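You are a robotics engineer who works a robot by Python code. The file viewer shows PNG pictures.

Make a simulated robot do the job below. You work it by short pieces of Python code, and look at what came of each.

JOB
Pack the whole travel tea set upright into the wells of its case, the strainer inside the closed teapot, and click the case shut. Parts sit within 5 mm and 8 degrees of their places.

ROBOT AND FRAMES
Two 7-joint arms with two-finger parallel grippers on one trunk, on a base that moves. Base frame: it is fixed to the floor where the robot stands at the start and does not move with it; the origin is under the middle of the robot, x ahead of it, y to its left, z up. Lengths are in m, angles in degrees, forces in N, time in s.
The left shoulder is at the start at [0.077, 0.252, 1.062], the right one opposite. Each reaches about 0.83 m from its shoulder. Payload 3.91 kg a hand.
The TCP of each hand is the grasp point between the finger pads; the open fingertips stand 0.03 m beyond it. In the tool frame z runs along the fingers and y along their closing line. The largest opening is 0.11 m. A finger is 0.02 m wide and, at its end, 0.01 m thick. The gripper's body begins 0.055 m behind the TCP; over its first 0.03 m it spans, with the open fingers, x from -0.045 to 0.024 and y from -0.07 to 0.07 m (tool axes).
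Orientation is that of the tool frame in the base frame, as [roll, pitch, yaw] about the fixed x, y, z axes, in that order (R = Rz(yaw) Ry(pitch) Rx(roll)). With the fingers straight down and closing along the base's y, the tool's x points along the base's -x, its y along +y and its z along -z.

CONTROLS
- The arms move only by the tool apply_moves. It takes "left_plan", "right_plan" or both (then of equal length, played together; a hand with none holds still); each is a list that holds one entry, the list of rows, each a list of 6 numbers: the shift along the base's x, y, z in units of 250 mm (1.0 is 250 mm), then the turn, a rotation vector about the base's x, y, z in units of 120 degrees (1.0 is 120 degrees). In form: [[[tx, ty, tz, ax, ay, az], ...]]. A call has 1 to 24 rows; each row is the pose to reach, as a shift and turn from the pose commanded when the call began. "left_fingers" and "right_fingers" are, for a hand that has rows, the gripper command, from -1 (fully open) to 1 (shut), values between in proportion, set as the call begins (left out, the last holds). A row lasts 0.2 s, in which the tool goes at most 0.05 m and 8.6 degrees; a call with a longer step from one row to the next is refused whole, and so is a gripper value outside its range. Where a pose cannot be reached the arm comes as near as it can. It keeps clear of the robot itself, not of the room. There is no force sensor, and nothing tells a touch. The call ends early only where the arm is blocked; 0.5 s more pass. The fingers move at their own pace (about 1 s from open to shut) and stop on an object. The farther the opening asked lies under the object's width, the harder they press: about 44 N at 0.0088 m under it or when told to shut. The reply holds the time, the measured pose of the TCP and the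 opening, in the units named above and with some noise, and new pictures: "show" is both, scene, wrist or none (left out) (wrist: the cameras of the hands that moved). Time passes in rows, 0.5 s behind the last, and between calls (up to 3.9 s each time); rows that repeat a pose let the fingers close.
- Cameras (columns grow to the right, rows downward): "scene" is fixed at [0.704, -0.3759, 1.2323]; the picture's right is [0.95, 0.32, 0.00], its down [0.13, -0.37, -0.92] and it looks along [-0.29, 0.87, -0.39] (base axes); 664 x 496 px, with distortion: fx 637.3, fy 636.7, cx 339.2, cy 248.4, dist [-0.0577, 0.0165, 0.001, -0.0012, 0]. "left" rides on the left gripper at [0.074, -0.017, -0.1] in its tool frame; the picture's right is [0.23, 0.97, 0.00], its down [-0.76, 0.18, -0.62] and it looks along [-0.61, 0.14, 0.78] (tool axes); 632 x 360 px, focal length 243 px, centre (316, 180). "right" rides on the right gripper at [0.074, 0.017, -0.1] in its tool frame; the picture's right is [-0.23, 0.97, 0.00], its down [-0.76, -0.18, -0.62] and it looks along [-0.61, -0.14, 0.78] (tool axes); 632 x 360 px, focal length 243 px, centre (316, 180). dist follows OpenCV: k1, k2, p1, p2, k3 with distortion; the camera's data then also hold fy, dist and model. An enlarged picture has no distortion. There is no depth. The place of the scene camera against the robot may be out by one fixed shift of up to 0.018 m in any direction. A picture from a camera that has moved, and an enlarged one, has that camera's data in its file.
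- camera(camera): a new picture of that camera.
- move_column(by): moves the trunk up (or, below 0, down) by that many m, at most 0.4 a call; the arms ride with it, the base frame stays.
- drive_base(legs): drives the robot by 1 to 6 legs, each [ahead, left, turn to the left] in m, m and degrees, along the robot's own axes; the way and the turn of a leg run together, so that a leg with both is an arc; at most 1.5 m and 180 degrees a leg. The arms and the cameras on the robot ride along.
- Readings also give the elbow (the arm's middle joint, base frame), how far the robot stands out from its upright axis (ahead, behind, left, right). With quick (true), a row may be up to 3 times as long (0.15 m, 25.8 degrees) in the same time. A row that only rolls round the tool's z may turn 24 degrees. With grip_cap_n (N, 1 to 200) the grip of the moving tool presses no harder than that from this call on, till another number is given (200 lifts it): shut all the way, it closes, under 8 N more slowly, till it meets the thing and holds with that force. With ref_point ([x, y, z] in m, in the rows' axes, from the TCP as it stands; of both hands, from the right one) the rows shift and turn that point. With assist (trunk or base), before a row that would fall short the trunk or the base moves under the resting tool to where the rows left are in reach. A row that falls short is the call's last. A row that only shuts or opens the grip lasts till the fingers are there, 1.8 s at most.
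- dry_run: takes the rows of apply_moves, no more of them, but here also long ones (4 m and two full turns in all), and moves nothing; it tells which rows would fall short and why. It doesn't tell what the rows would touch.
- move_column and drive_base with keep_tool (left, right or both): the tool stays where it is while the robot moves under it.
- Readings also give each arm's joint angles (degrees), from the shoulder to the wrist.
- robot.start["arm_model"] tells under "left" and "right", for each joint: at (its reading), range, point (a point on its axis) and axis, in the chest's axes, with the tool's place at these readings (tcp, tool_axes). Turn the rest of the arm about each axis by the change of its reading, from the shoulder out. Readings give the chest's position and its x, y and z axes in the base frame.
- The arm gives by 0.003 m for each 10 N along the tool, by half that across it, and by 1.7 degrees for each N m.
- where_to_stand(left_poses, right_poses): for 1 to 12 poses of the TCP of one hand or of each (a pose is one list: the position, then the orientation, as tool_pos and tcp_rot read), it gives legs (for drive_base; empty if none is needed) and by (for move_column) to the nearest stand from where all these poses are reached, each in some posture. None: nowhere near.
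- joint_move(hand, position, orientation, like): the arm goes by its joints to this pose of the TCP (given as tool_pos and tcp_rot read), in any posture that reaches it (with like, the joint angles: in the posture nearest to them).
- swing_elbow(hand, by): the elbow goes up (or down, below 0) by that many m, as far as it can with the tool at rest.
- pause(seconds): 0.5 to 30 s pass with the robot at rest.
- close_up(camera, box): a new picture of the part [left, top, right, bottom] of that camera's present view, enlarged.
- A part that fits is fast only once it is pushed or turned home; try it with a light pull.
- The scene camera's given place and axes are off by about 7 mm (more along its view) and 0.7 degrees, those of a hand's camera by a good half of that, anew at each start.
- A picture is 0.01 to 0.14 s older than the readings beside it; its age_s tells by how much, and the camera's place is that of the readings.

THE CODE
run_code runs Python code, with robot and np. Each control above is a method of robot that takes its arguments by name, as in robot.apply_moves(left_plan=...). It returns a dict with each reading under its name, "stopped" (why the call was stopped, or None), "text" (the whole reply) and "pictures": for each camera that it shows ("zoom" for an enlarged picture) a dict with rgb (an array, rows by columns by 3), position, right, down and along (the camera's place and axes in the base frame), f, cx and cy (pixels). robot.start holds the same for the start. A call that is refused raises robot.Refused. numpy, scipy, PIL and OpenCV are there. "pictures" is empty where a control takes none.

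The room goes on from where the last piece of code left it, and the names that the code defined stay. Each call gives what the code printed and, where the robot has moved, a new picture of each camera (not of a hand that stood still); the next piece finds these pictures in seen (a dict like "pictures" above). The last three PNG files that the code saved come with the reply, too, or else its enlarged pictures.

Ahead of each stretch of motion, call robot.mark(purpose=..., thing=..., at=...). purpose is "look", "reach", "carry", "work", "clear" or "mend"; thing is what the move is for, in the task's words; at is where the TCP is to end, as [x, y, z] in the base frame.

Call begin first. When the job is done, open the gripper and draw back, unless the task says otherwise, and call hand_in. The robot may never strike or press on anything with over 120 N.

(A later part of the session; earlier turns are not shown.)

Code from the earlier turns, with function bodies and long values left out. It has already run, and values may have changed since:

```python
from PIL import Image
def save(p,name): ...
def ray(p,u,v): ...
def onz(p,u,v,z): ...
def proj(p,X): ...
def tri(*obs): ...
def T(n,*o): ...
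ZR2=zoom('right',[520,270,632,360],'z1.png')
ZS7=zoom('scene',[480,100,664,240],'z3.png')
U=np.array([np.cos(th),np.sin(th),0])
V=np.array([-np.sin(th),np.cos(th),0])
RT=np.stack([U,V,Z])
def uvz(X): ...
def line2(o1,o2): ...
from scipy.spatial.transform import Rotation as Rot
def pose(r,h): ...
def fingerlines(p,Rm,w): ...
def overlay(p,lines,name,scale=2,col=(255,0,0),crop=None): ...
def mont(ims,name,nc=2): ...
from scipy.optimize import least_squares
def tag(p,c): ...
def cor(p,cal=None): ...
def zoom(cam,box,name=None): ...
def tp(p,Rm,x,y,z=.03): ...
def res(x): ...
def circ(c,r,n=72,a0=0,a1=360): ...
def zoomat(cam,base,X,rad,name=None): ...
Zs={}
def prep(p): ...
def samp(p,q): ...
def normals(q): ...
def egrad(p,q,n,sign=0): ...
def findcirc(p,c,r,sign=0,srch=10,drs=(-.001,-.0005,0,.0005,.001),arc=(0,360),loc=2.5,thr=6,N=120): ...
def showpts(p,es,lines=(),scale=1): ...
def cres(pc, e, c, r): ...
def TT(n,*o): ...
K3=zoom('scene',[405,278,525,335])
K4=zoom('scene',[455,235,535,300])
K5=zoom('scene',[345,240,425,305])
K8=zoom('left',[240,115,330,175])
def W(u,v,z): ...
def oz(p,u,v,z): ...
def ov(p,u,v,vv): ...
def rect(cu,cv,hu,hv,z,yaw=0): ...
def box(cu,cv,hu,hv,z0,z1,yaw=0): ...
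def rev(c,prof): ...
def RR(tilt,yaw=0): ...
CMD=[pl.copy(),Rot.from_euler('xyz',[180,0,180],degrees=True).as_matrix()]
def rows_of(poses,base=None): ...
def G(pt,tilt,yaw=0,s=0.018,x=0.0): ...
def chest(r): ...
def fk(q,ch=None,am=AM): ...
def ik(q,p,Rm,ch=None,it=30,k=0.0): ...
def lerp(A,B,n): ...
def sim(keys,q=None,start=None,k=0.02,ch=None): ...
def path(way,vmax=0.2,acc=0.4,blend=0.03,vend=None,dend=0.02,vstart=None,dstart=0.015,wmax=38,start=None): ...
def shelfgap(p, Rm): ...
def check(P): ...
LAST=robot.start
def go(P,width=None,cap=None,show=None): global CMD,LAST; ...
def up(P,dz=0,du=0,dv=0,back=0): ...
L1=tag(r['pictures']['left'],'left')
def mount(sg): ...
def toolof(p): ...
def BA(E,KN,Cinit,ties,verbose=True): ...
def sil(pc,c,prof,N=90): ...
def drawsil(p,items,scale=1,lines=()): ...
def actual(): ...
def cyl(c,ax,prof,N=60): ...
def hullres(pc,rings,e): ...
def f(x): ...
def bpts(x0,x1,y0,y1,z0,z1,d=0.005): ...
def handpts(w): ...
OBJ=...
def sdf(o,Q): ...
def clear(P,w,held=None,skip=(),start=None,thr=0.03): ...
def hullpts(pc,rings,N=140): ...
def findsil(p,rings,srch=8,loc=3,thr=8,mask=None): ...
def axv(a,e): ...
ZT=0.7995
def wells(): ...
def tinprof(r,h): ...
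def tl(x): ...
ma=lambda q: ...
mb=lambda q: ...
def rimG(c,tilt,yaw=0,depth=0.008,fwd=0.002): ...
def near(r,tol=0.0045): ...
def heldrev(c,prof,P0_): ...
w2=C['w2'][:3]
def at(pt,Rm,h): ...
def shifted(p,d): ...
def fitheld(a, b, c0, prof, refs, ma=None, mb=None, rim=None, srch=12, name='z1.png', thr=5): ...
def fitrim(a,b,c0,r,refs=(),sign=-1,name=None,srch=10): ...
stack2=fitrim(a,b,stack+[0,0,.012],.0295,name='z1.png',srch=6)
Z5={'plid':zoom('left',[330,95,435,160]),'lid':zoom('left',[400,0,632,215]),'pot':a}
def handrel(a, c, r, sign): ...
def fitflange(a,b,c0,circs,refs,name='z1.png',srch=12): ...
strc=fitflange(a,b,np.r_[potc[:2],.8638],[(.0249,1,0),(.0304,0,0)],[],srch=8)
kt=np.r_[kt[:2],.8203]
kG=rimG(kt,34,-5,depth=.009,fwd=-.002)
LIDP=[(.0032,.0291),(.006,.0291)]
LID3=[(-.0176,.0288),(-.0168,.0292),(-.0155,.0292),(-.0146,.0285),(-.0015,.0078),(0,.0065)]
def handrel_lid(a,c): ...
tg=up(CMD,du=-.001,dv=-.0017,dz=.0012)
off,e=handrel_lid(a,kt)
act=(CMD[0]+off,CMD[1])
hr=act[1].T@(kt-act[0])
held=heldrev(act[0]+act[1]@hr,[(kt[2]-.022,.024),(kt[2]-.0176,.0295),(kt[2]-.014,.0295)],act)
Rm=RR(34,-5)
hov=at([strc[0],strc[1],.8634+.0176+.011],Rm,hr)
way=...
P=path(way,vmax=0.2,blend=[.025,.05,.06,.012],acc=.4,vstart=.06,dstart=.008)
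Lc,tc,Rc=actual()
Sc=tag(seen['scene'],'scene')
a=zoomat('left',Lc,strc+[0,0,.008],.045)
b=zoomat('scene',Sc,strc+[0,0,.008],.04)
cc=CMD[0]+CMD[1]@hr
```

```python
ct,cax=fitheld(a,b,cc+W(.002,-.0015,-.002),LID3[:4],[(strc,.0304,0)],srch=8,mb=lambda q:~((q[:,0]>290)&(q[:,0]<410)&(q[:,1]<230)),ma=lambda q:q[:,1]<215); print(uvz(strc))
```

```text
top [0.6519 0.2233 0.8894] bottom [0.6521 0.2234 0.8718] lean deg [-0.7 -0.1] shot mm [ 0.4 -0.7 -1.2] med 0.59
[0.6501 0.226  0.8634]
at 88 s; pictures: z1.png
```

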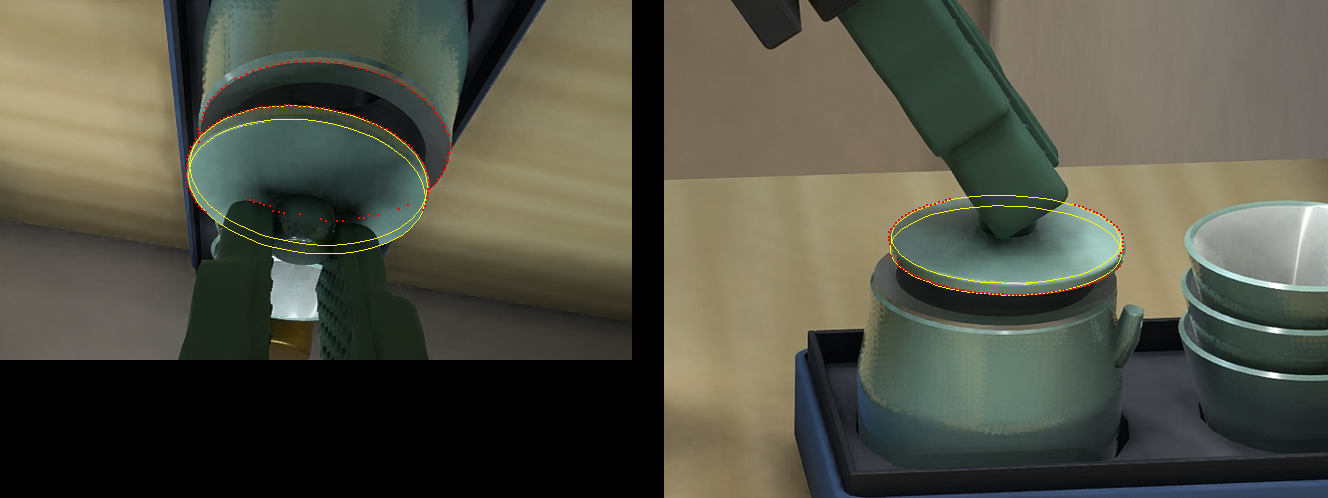

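```python
d=uvz(strc-(ct-.0176*cax)); print(d)
m=up(CMD,du=d[0],dv=d[1],dz=-.001); tgt=up(CMD,du=d[0],dv=d[1],dz=d[2])
robot.mark(purpose='carry',thing='teapot lid',at=tgt[0].tolist())
r=go(path([m,tgt],vmax=0.012,blend=.001))
Lc,tc,Rc=actual(); Sc=tag(seen['scene'],'scene')
a=zoomat('left',Lc,strc,.045); b=zoomat('scene',Sc,strc,.04)
ct,cax=fitheld(a,b,strc+[0,0,.0176],LID3[:4],[],srch=6,mb=lambda q:~((q[:,0]>290)&(q[:,0]<410)&(q[:,1]<240)),ma=lambda q:q[:,1]<205)
mont([Image.fromarray(p['rgb']) for p in (a,b)],'z2.png')
```

```text
[-0.002   0.0026 -0.0085]
t 89.0 stop None tcp [0.6413 0.2288 0.905 ] err mm [ 2.1 -0.6  1. ] rot [-0.  0.  0.] w 0.014 q [61.4, 87.2, -27.5, 122.4, 60.7, -72.8, 57.0] elb [0.34 0.48 1.05] chest [0.0587, 0.0002, 1.0719]
{"left joints allow a turn about the tool's z of": [230.0, -150.0]}
actual [0.6404 0.2298 0.9039] err mm [ 1.3  0.4 -0.1] rot [ 0.02 -0.1  -0.07]
top [0.6501 0.2253 0.883 ] bottom [0.6499 0.2252 0.8654] lean deg [0.7 0.3] shot mm [ 3.9 -2.  -0.2] med 0.31
at 89 s; pictures: scene, left, z1.png, z2.png
```

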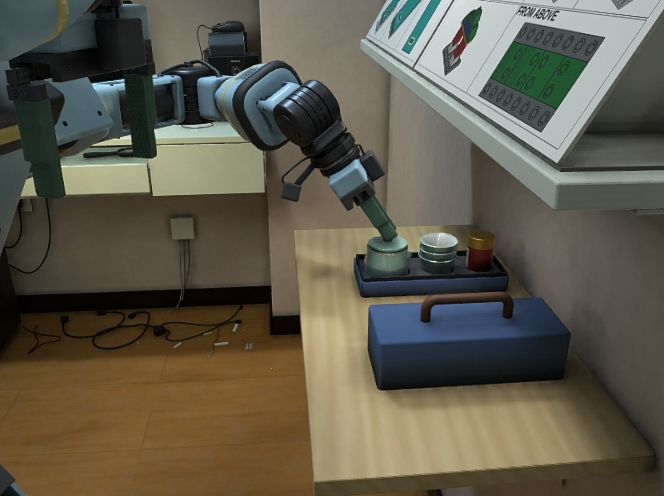

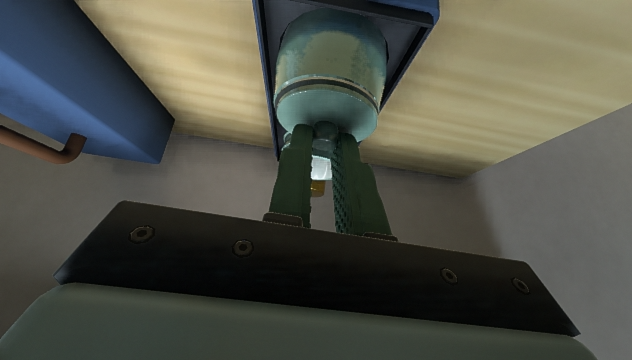

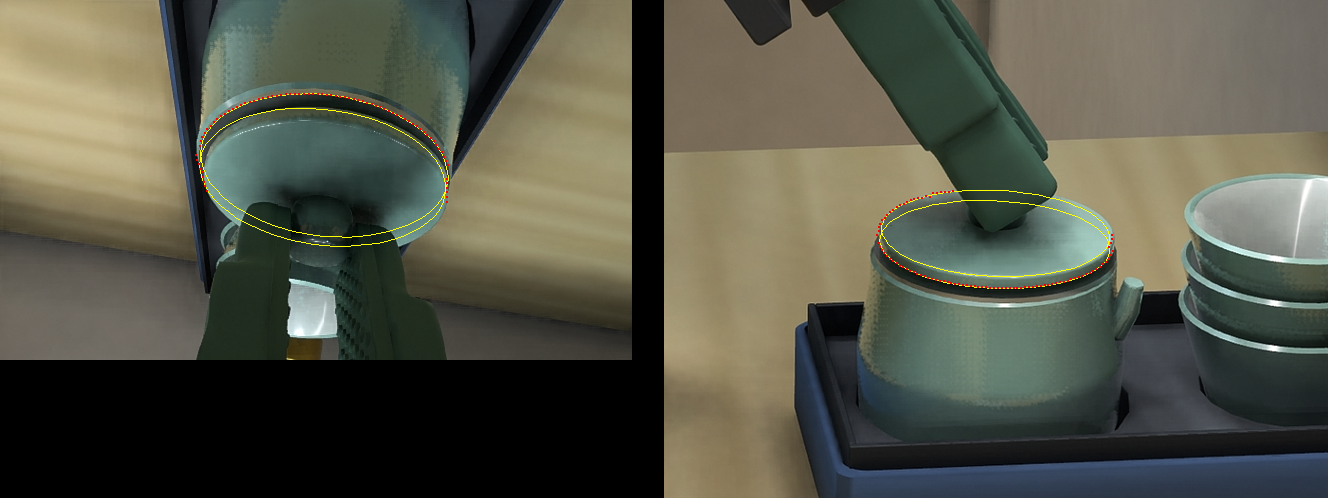

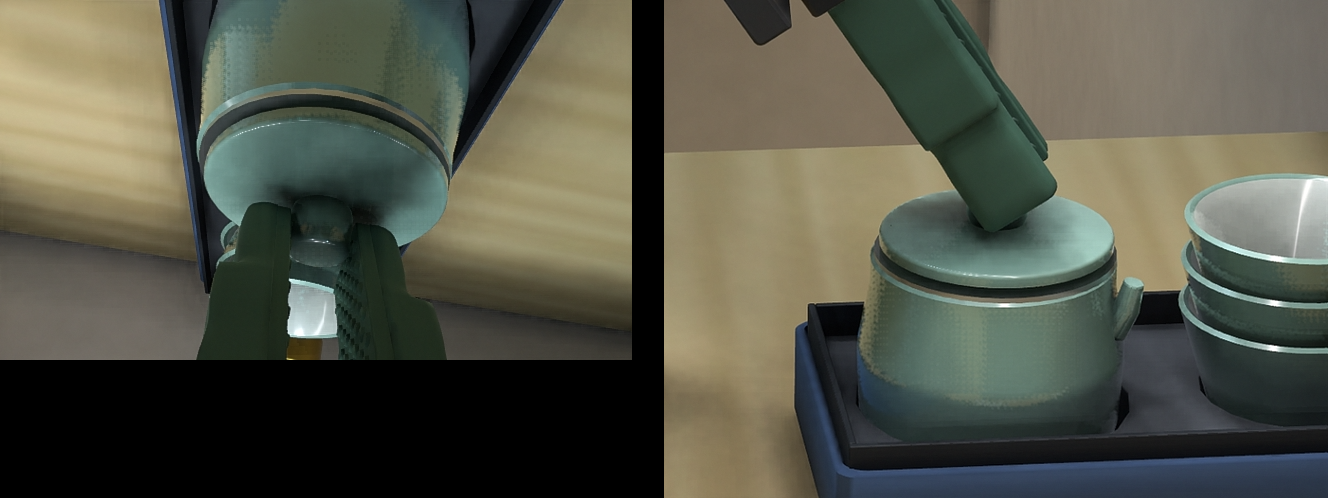

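```python
tgt=up(CMD,dz=-.002)
robot.mark(purpose='carry',thing='teapot lid',at=tgt[0].tolist())
r=go([tgt])
back=up(CMD,dz=.03,du=-.012)
robot.mark(purpose='clear',thing='teapot lid',at=back[0].tolist())
r=go([tuple(CMD)]*2+path([back],vmax=0.12),width=0.045)
Lc,tc,Rc=actual(); Sc=tag(seen['scene'],'scene')
a=zoomat('left',Lc,strc,.045); b=zoomat('scene',Sc,strc,.04)
mont([Image.fromarray(p['rgb']) for p in (a,b)]+[overlay(cor(p),cyl(strc+[0,0,.0176],[0,0,1],[LID3[0],LID3[3],LID3[5]]),None,1) for p in (a,b)],'z1.png')
PK=[zoom('scene',[345,215,440,300]),zoom('scene',[410,215,520,300])]; mont([Image.fromarray(p['rgb']) for p in PK],'z2.png')
```

```text
t 89.5 stop None tcp [0.6385 0.2289 0.903 ] err mm [-0.6 -0.5  1. ] rot [ 0.14 -0.31  0.01] w 0.014 q [61.0, 87.5, -27.7, 122.6, 60.4, -72.3, 57.4] elb [0.35 0.48 1.05] chest [0.0587, 0.0001, 1.0719]
{"left joints allow a turn about the tool's z of": [230.0, -150.0]}
t 91.3 stop None tcp [0.6274 0.2289 0.9325] err mm [ 0.3 -0.5  0.5] rot [ 0.14 -0.31  0.01] w 0.0454 q [63.1, 89.9, -25.3, 124.9, 64.7, -75.1, 57.3] elb [0.34 0.49 1.06] chest [0.0587, 0.0002, 1.0719]
{"left joints allow a turn about the tool's z of": [230.0, -110.0]}
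actual [0.627  0.2288 0.9328] err mm [-0.1 -0.6  0.9] rot [ 0.15 -0.22 -0.02]
at 91 s; pictures: scene, left, z1.png, z2.png
```

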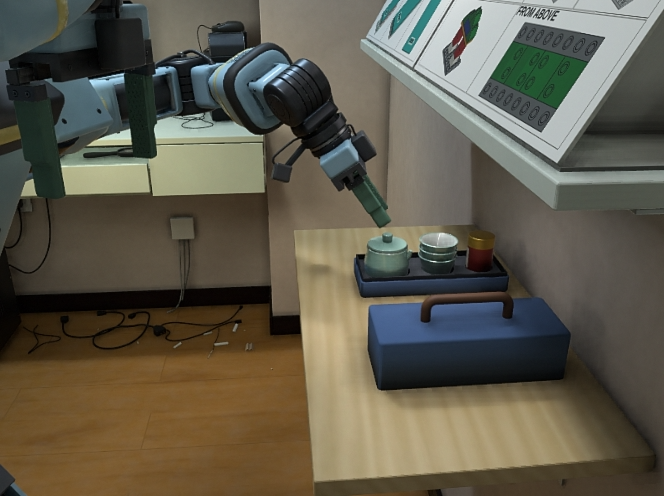

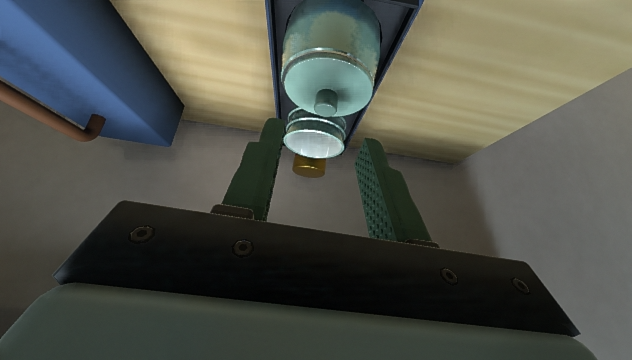

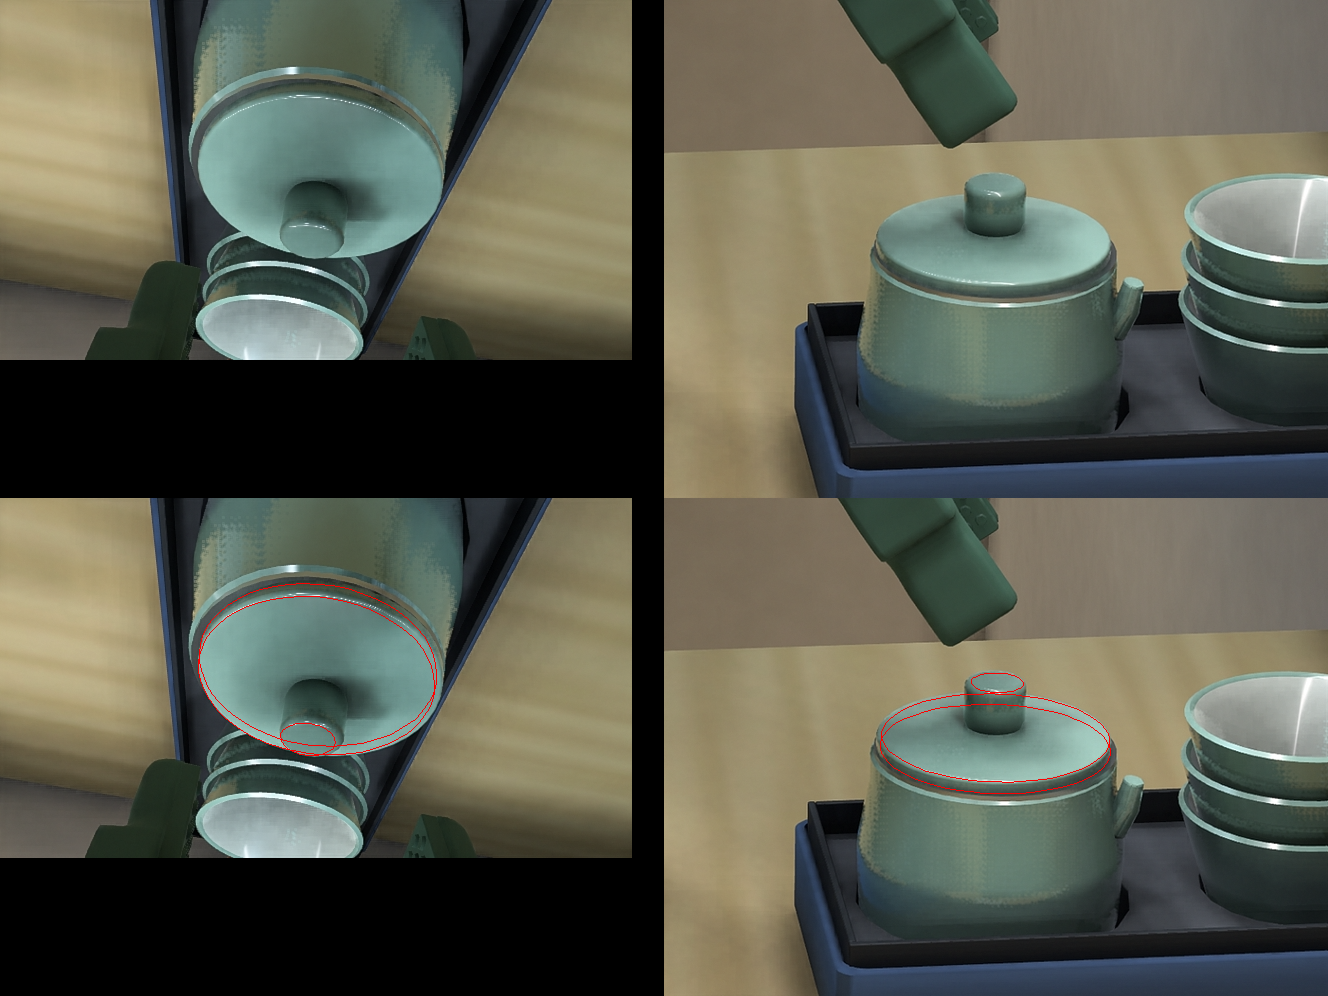

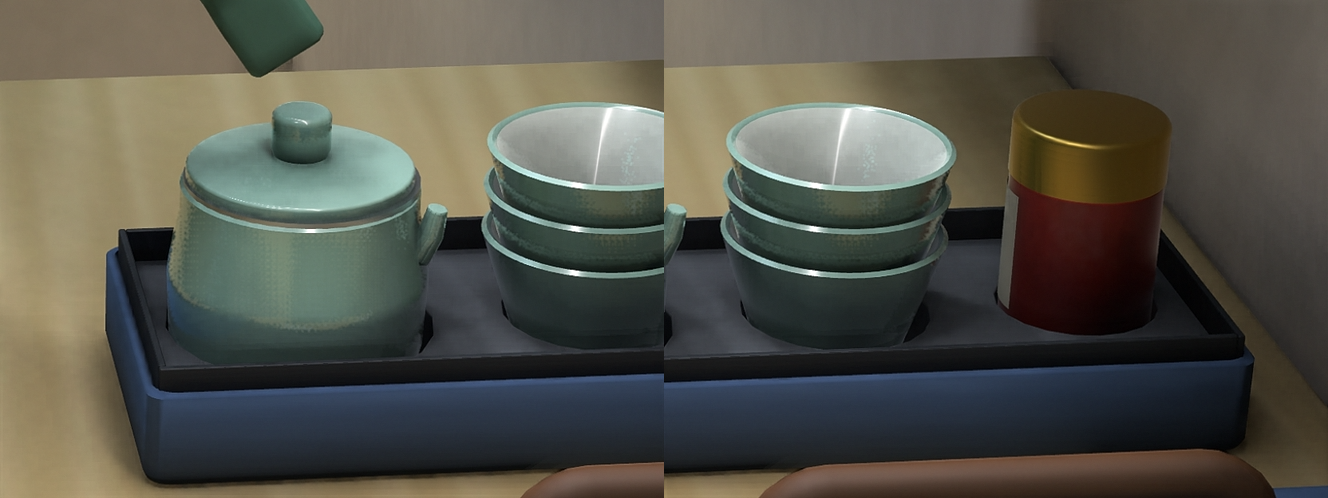

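```python
p=PK[1]
for z in (.8453,.8572,.8691):
    c0=np.r_[stack2[:2],z]; arc=(190,400) if z<.86 else (0,360)
    e=findcirc(p,c0,.0295,sign=0,srch=6,drs=(0,),arc=arc)
    s=least_squares(lambda x:np.r_[cres(cor(p),e,c0+x[0]*U+x[1]*V,.0295)],np.zeros(2),x_scale=.01,loss='cauchy'); print(z,np.round(uvz(c0+s.x[0]*U+s.x[1]*V-w2)[:2]*1000,1))
def rrect(hu,hv,rc,z,n=8):
    o=[]
    for k,(su,sv) in enumerate(((1,1),(-1,1),(-1,-1),(1,-1))):
        a=np.radians(np.linspace(90*k,90*k+90,n)); o.append(np.stack([su*(hu-rc)+rc*np.cos(a),sv*(hv-rc)+rc*np.sin(a),z+0*a],1))
    o=np.vstack(o); return np.vstack([o,o[:1]])
def place(rings,x): 
    Rm=RT.T@Rot.from_rotvec(x[3:6]).as_matrix(); return [W(*x[:3])+r@Rm.T for r in rings]
def lidrings(hu,hv,h,rc=.005,rt=.004): return [rrect(hu,hv,rc,0),rrect(hu,hv,rc,h-rt),rrect(hu-.3*rt,hv-.3*rt,rc-.3*rt,h-.3*rt),rrect(hu-rt,hv-rt,max(rc-rt,.0005),h)]
N1=zoom('scene',[355,290,475,395]); N2=zoom('scene',[470,285,590,390]); N3=zoom('left',[0,0,230,170]); N4=zoom('right',[430,100,540,205]); N5=zoom('right',[540,35,632,185])
lx=np.array([.7085,.0005,ZT,0,0,0]); ld=[.1115,.0465,.0617]
cx_=np.array([.7173,.2263,.8015,0,0,0])
mont([overlay(cor(p),place(lidrings(*ld),lx)+place([rrect(.1115,.0465,.005,0),rrect(.1115,.0465,.005,.0245)],cx_),None,1) for p in (N1,N2,N3,N4,Z5['lid'],N5,PK[0],PK[1])],'z1.png',3)
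```

```text
0.8453 [-2.  -1.4]
0.8572 [-1.9 -0.8]
0.8691 [-1.5 -0.8]
at 91 s; pictures: z1.png
```

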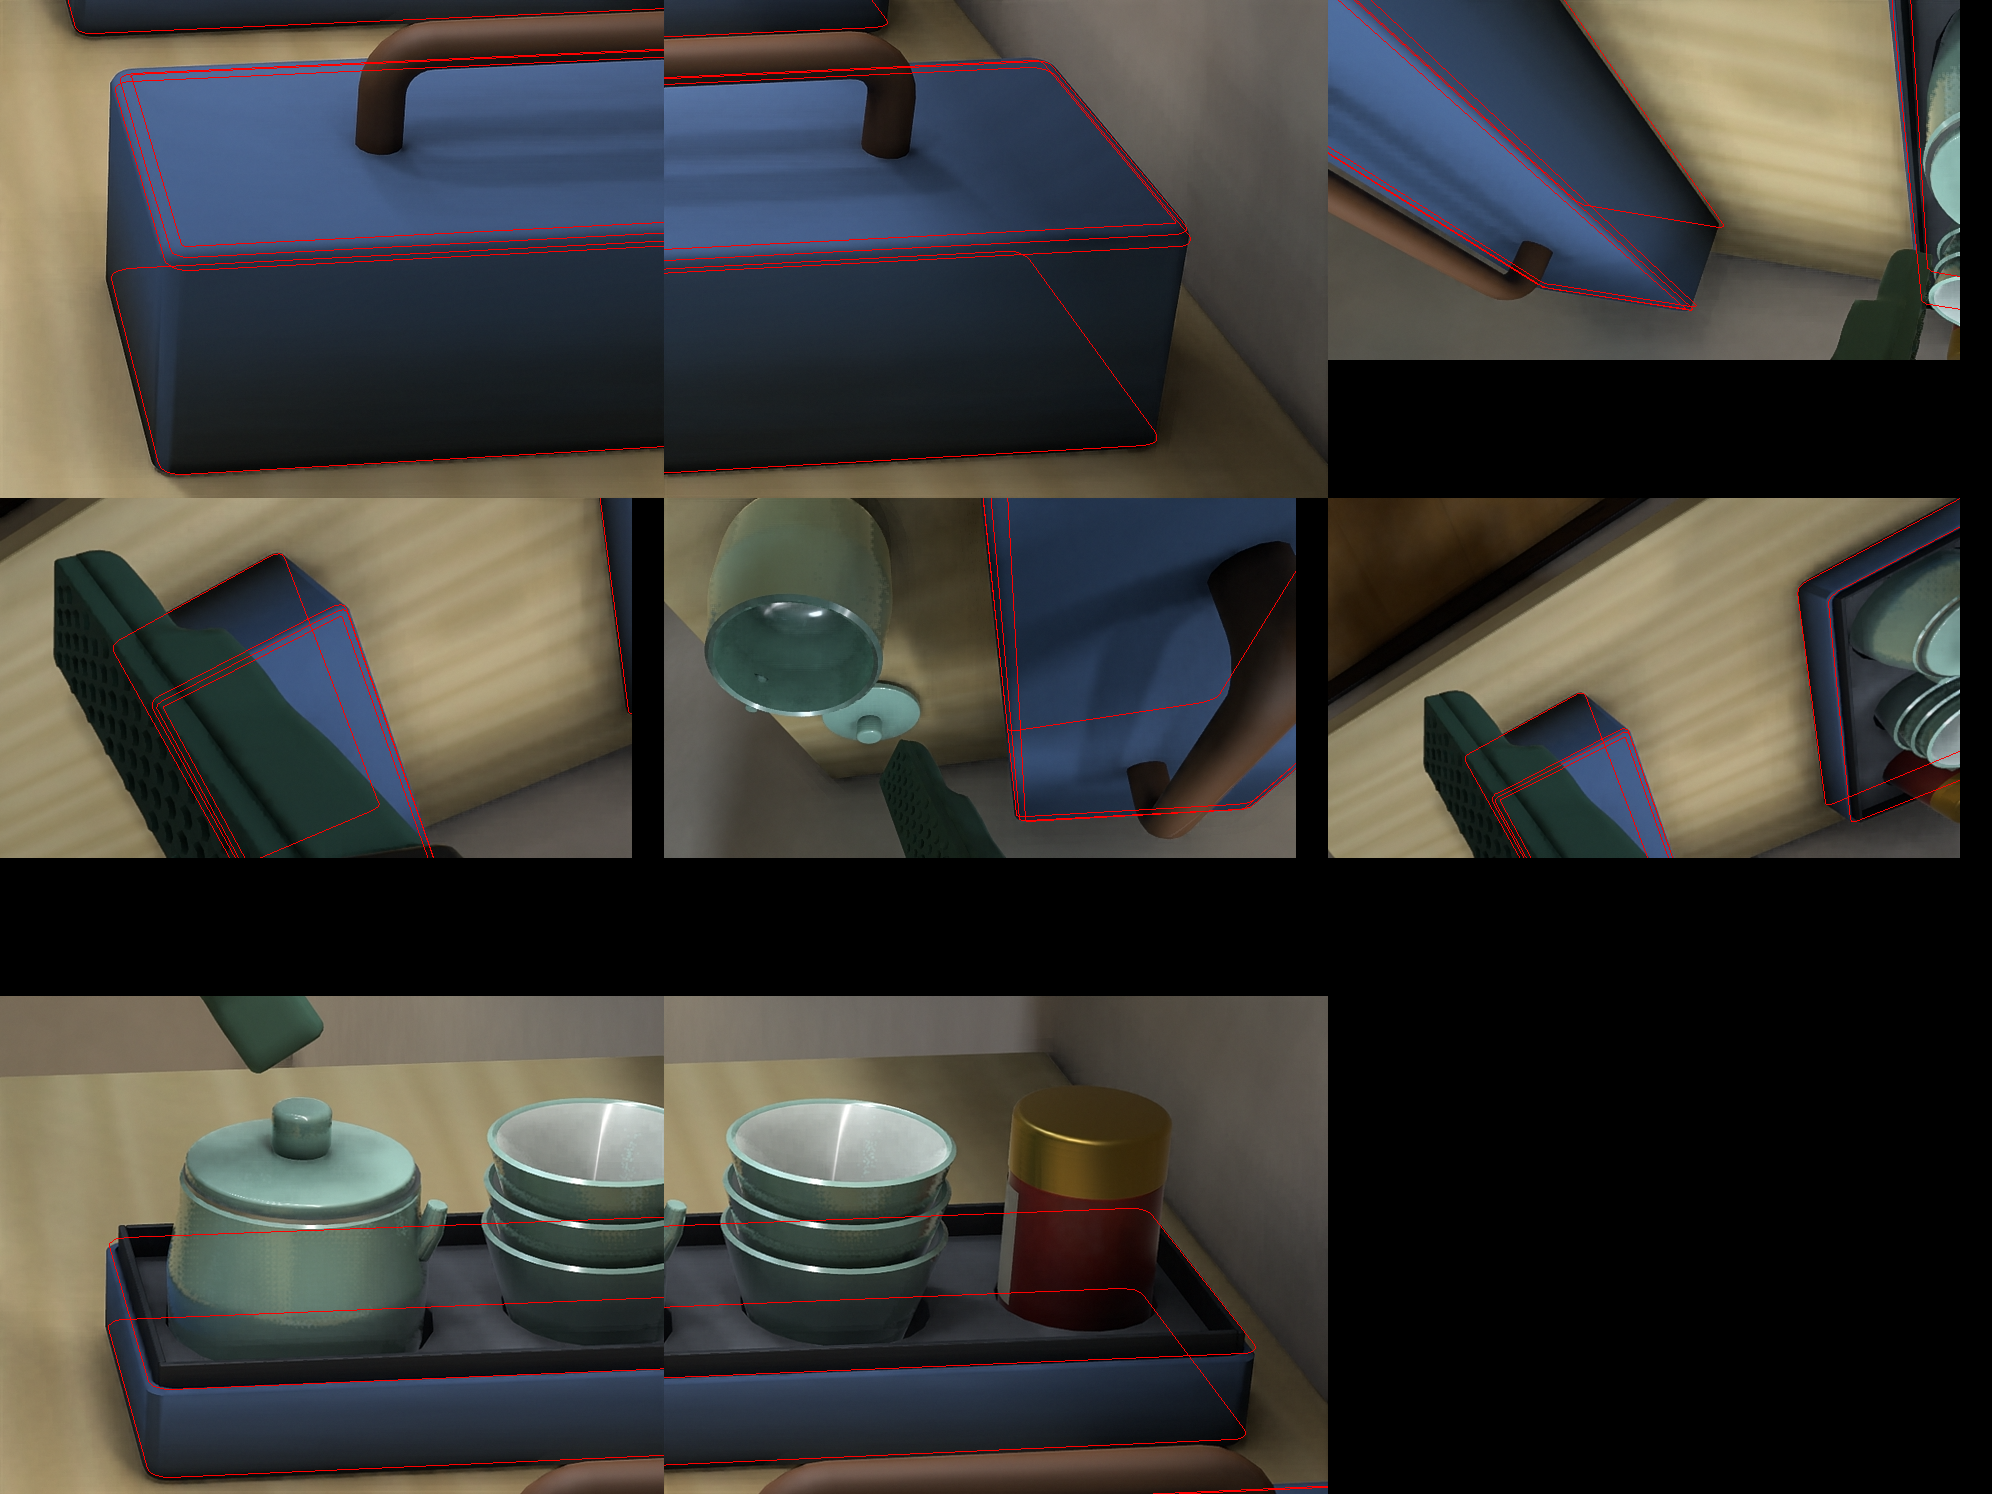

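```python
def fitbox(pics,x0,dims,ringf,free=(0,1,5),freed=(),prior=None,srch=5,name='z1.png',thr=7):
    # pics: (picture, mask); hand-camera pictures get a small pose shift of their own
    hs=[i for i,(p,m) in enumerate(pics) if p['cam']!='scene']; nf,nd=len(free),len(freed)
    def un(v):
        x=np.array(x0,float); x[list(free)]=v[:nf]; d=np.array(dims,float); d[list(freed)]=v[nf:nf+nd]
        ps=[shifted(p,v[nf+nd+3*hs.index(i):][:3]) if i in hs else p for i,(p,m) in enumerate(pics)]; return x,d,ps
    v=np.r_[np.array(x0)[list(free)],np.array(dims)[list(freed)],np.zeros(3*len(hs))]
    for it in range(3):
        x,d,ps=un(v); es=[findsil(p,place(ringf(*d),x),srch=srch if it==0 else 1,mask=m,thr=thr,loc=4 if it==0 else 3) for p,(_,m) in zip(ps,pics)]
        def f(v):
            x,d,ps=un(v); rg=place(ringf(*d),x); r=[hullres(cor(p),rg,e)/2 for p,e in zip(ps,es) if len(e)]+[v[nf+nd:]/.0008]
            if prior: r.append(prior(x,d))
            return np.concatenate(r)
        s=least_squares(f,v,x_scale=.01,loss='cauchy',f_scale=.6); v=s.x
    x,d,ps=un(v); print('pose',x[:3],np.round(np.degrees(x[3:]),2),'dims',d,'shots',np.round(v[nf+nd:]*1000,1),'med',round(float(np.median(np.abs(s.fun)))*2,2))
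    mont([showpts(p,[e],place(ringf(*d),x)[:1]) for p,e in zip(ps,es)],name,3 if len(ps)>4 else 2)
    return x,d
_hp=hullpts
def hullpts(pc,rings,N=400): return _hp(pc,rings,N)
lx,ld=fitbox([(N1,None),(N2,None),(N3,None),(N4,lambda q:q[:,0]>170),(Z5['lid'],None)],lx,[.1115,.0465,.0617,.005,.004],lidrings,free=(0,1,5),freed=(0,1,2,3,4))
print([TT(n,*o) for n,o in (('nl',((K5,165,291),(K8,776-664,690-498))),('fl',((K5,110,108),(K8,1103-664,631-498))),('fr',((K4,952-664,608-498),(Zs['w3','L'],1087-632,966-720))),('nr',((K4,1090-664,783-498),(Zs['w3','R'],1017-632,696-360))))] and '')
print('handle',[ov(N1,379,146,lx[1]),ov(N2,886-664,150,lx[1])],[ov(K3,*q,lx[1]) for q in ((340,672-498),(340,728-498))])
```

```text
pose [0.7074 0.0002 0.7995] [ 0.    0.   -0.19] dims [0.112  0.0469 0.0624 0.0058 0.003 ] shots [ 0.1  1.8 -0.8 -0.6 -0.2 -0.1 -0.   0.   0.8] med 0.22
nl [0.4769 0.4202 0.8311] [0.6085 0.1835 0.8311] [0.1 0.1]
fl [0.4407 0.4993 0.8309] [0.6086 0.2706 0.8309] [0.1 0.1]
fr [0.6378 0.5881 0.8307] [0.8248 0.2692 0.8307] [0.1 0.1]
nr [0.6737 0.5101 0.8307] [0.8249 0.1833 0.8307] [0. 0.]

handle [array([0.6575, 0.0002, 0.8613]), array([0.7578, 0.0002, 0.8611])] [array([0.7048, 0.0002, 0.8959]), array([0.7059, 0.0002, 0.8824])]
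at 91 s; pictures: z1.png
```

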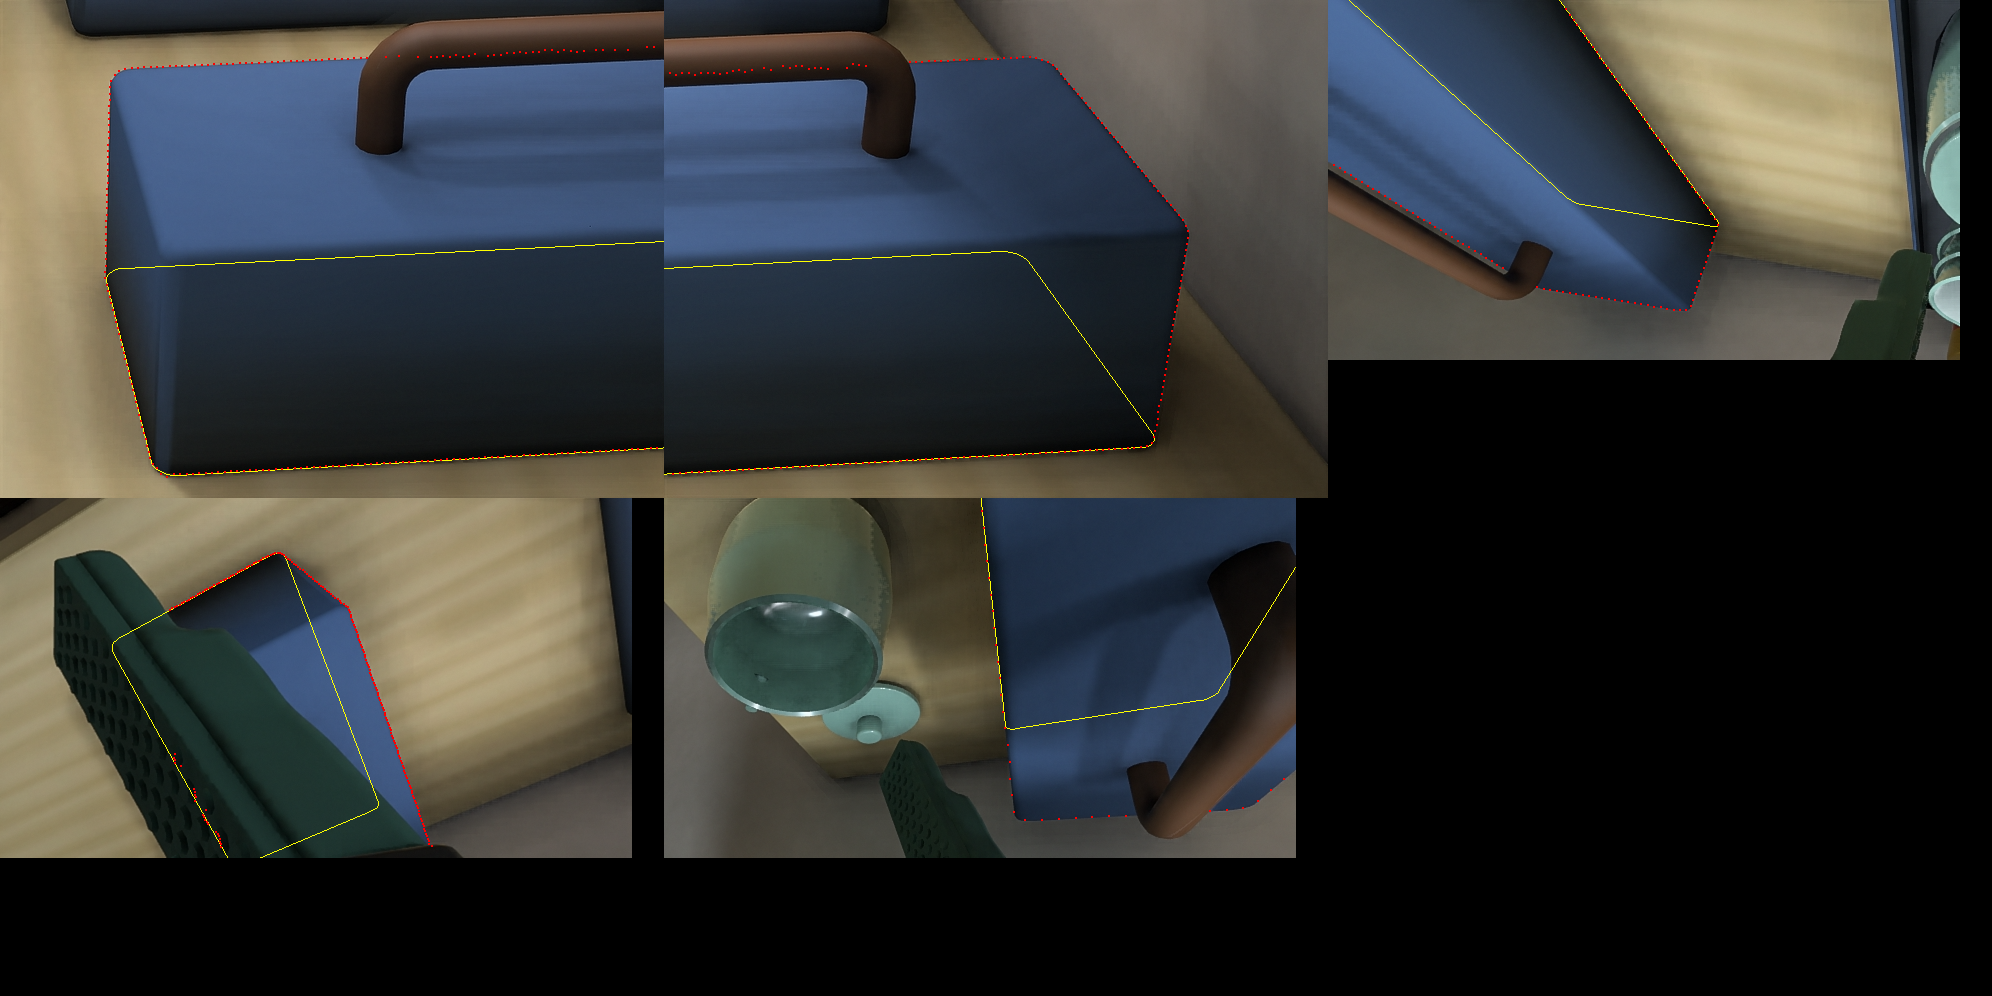

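```python
sh=[np.array([W(.653,v,z) for v in np.linspace(-.303,.2,30)]) for z in (1.1115,1.1268)]+[np.array([W(u,-.303,1.1115) for u in np.linspace(.653,.86,10)])]
overlay(cor(L1),sh,'z1.png',5,crop=(0,180,150,320))
for k in ('plid','knob'): OBJ.pop(k,None)
OBJ['pot']=('cyl',.6499,.2257,.0335,ZT,.872); OBJ['pknob']=('cyl',.6499,.2257,.008,ZT,.8818)
OBJ['lid']=('box',.7074,.0002,.112,.0469,ZT,.862); OBJ['handle']=('box',.7076,.0002,.056,.006,.86,.8952); OBJ['case']=('box',.7167,.2264,.112,.0469,ZT,.831); OBJ['shelf']=('box',.757,.141,.104,.45,1.111,1.3)
hG=G(W(.7076,.0002,.8891),53,-.19,s=.013); hPre=up(hG,dz=.032,du=-.008)
P=path([(W(.655,.07,.94),RR(49,-2)),hPre],vmax=0.2,blend=.05); check(P); clear(P,.045); clear([hG],.045,start=hPre)
top1=up(hG,dz=.0925); top2=up(top1,du=.0093,dv=.2262)
print(shelfgap(*top1),shelfgap(*top2)); clear([top2],.012,start=top1,thr=.05)
print(robot.dry_run(left_plan=[rows_of([hPre,hG,top1,top2,up(top2,dz=-.075)])])['text'])
sim([hPre,hG,top1,top2,up(top2,dz=-.07)],q=np.array(LAST['left_joint angles']),ch=chest(LAST),k=0)
```

```text
9 rows; shelf gap 0.077; every row is in reach
clear mm: [(10, 'fing', 'handle', np.int64(7)), (21, 'fing', 'pknob', np.int64(1)), (30, 'fing', 'pot', np.int64(0))]
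clear mm: [(9, 'fing', 'lid', np.int64(0)), (16, 'fing', 'handle', np.int64(0)), (20, 'body', 'handle', np.int64(0)), (30, 'cam', 'lid', np.int64(0))]
0.021254856625050715 0.020451734647923506
clear mm: [(25, 'body', 'shelf', np.int64(0))]
every row is in reach
[0.6892 0.0002 0.9289] [ 86.  38. -46. 111.  16. -99.  64.] 0.0 elb [0.47 0.27 0.92] wr [0.537 0.001 1.043]
[0.6972 0.0002 0.8969] [ 83.  39. -47. 108.  14. -94.  65.] 0.0 elb [0.46 0.28 0.91] wr [0.545 0.001 1.011]
[0.6972 0.0002 0.9894] [  94.   37.  -44.  109.   20. -103.   59.] 0.0 elb [0.48 0.26 0.95] wr [0.545 0.001 1.104]
[0.7065 0.2264 0.9894] [ 69.  77. -22. 117.  43. -78.  55.] 0.0 elb [0.38 0.46 1.01] wr [0.555 0.227 1.104]
[0.7065 0.2264 0.9194] [ 58.  78. -24. 118.  36. -69.  63.] 0.0 elb [0.36 0.47 1.  ] wr [0.555 0.227 1.034]
at 91 s; pictures: scene, z1.png
```

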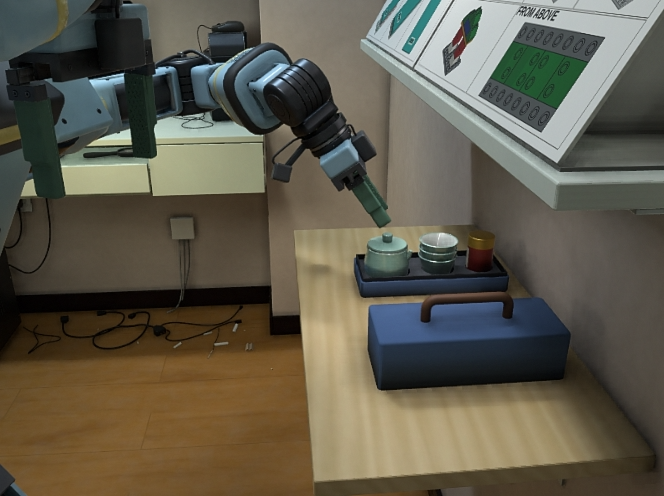

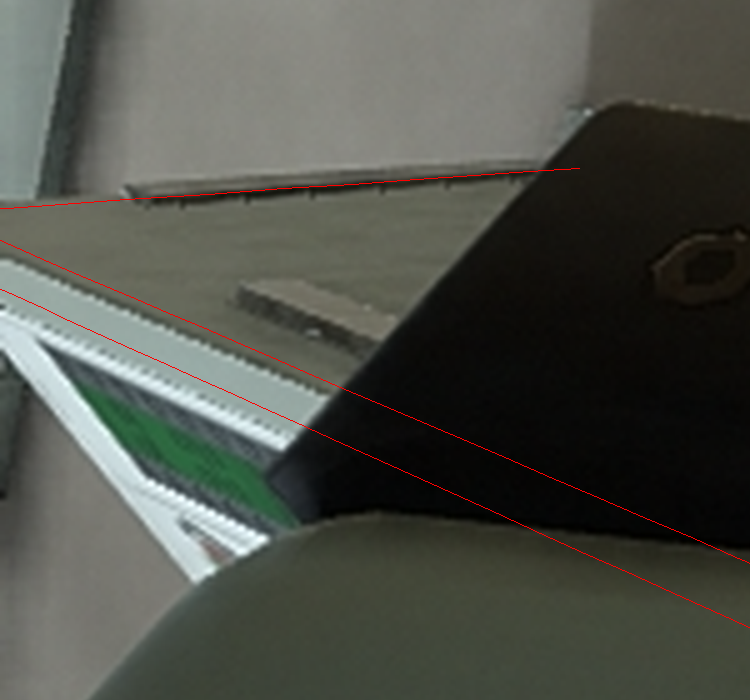

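```python
print(line2((cor(ZS7),264,393),(cor(L1),32,245.4)),line2((cor(ZS7),275,299),(cor(L1),28,254.5)))
print(line2((cor(ZR2),550,186),(cor(L1),32,245.4)))
for q in ((238/5,180+305/5),(362/5,180+357/5)): print('strip front/top',oz(L1,*q,1.116))
for q in ((240/5,180+287/5),(372/5,180+343/5),(298/5,180+280/5)): print('strip bottom',oz(L1,*q,1.108))
```

```text
(array([ 0.6485, -0.3142,  1.1132]), array([ 0.6485, -0.1592,  1.1132])) (array([ 0.6485, -0.3134,  1.129 ]), array([ 0.6485, -0.1647,  1.129 ]))
(array([0.6477, 0.0054, 1.1126]), array([ 0.6477, -0.1576,  1.1126]))
strip front/top [ 0.675  -0.1778  1.116 ]
strip front/top [ 0.6748 -0.1123  1.116 ]
strip bottom [ 0.672  -0.1723  1.108 ]
strip bottom [ 0.671  -0.1023  1.108 ]
strip bottom [ 0.6866 -0.1721  1.108 ]
at 91 s; pictures: none, as the robot has not moved
```

```python
OBJ['shelf']=('box',.754,.141,.106,.455,1.113,1.3); OBJ['strip']=('box',.682,.141,.01,.32,1.105,1.12)
hPre=up(hG,dz=.034,du=-.008)
P=path([(W(.655,.05,.948),RR(50,-1)),hPre],vmax=0.2,blend=.04); check(P); clear(P,.045)
robot.mark(purpose='reach',thing='case lid',at=hG[0].tolist())
r=go(P)
Lc,tc,Rc=actual(); Sc=tag(seen['scene'],'scene')
def handle(x): return place([np.array([[-.05,0,.0624],[-.05,0,.08],[-.04,0,.0896],[.04,0,.0896],[.05,0,.08],[.05,0,.0624]])],x)
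a=zoom('left',[150,0,490,195]); b=zoomat('scene',Sc,W(.7076,0,.895),.06)
mont([overlay(cor(p),place(lidrings(*ld)[1:],lx)+handle(lx)+fingerlines(*CMD,.047),None,1) for p in (a,b)],'z1.png')
```

```text
9 rows; shelf gap 0.072; every row is in reach
clear mm: [(14, 'fing', 'handle', np.int64(7)), (22, 'fing', 'pknob', np.int64(1)), (30, 'fing', 'pot', np.int64(0))]
t 93.6 stop None tcp [ 0.6924 -0.0003  0.9322] err mm [ 3.2 -0.5  1.3] rot [ 0.06 -0.   -0.23] w 0.0454 q [88.0, 39.5, -47.9, 110.4, 17.5, -98.2, 64.8] elb [0.47 0.28 0.92] chest [0.0586, 0.0002, 1.0724]
{"left joints allow a turn about the tool's z of": [290.0, -170.0]}
actual [0.6913 0.0003 0.9333] err mm [2.1 0.1 2.3] rot [ 0.05  0.07 -0.17]
at 94 s; pictures: scene, left, z1.png
```

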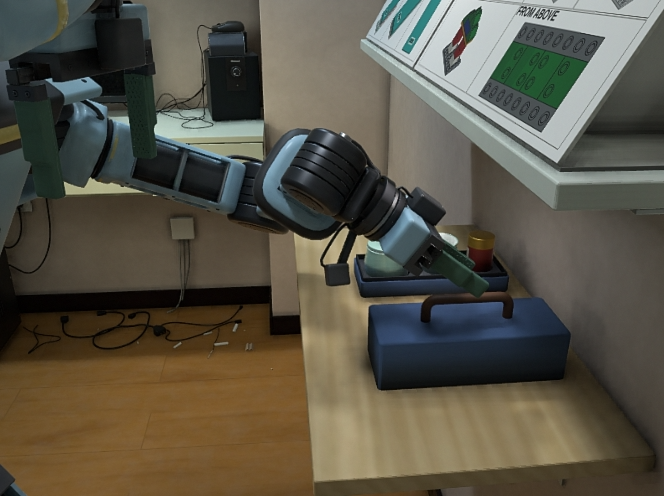

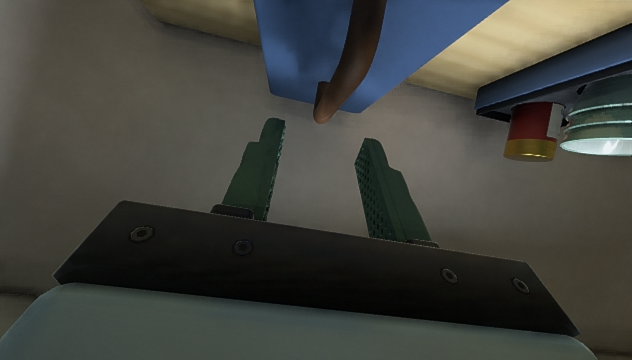

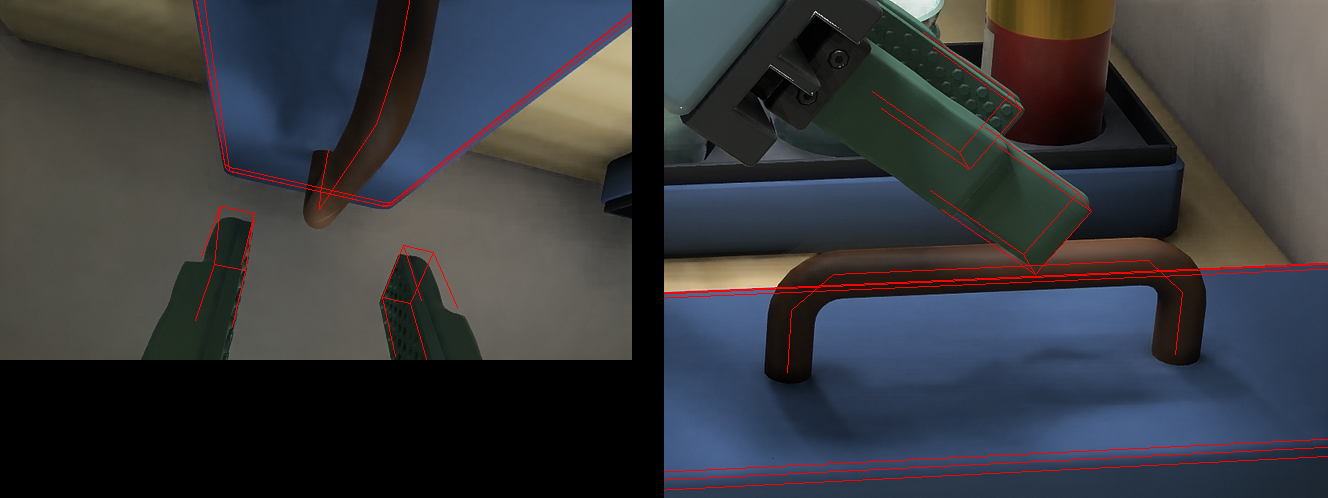

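```python
robot.mark(purpose='reach',thing='case lid',at=hG[0].tolist())
r=go(path([up(hG,du=-.001,dz=-.001)],vmax=0.06))
if near(r,.006): r=go([tuple(CMD)],width=0,cap=44)
Lc,tc,Rc=actual(); Sc=tag(seen['scene'],'scene')
N1=zoom('scene',[355,290,475,395]); N2=zoom('scene',[470,285,590,390]); N3=zoom('left',[120,0,560,250]); N4=zoom('right',[430,100,540,205])
mont([overlay(cor(p),place(lidrings(*ld),lx),None,1) for p in (N1,N2,N3,N4)],'z1.png')
```

```text
t 94.9 stop None tcp [0.6958 0.0016 0.8976] err mm [-0.4  1.4  1.7] rot [ 0.12 -0.   -0.15] w 0.0454 q [84.3, 39.7, -48.8, 108.8, 14.7, -94.0, 66.1] elb [0.46 0.28 0.91] chest [0.0587, 0.0002, 1.0724]
{"left joints allow a turn about the tool's z of": [290.0, -170.0]}
t 95.6 stop None tcp [0.6957 0.0014 0.8978] err mm [-0.5  1.2  1.9] rot [ 0.12 -0.   -0.15] w 0.0111 q [84.3, 39.7, -48.8, 108.8, 14.7, -94.0, 66.0] elb [0.46 0.28 0.91] chest [0.0587, 0.0002, 1.0724]
{"left joints allow a turn about the tool's z of": [290.0, -170.0]}
actual [0.6958 0.0009 0.8976] err mm [-0.4  0.7  1.7] rot [ 0.09  0.11 -0.2 ]
at 96 s; pictures: scene, left, z1.png
```

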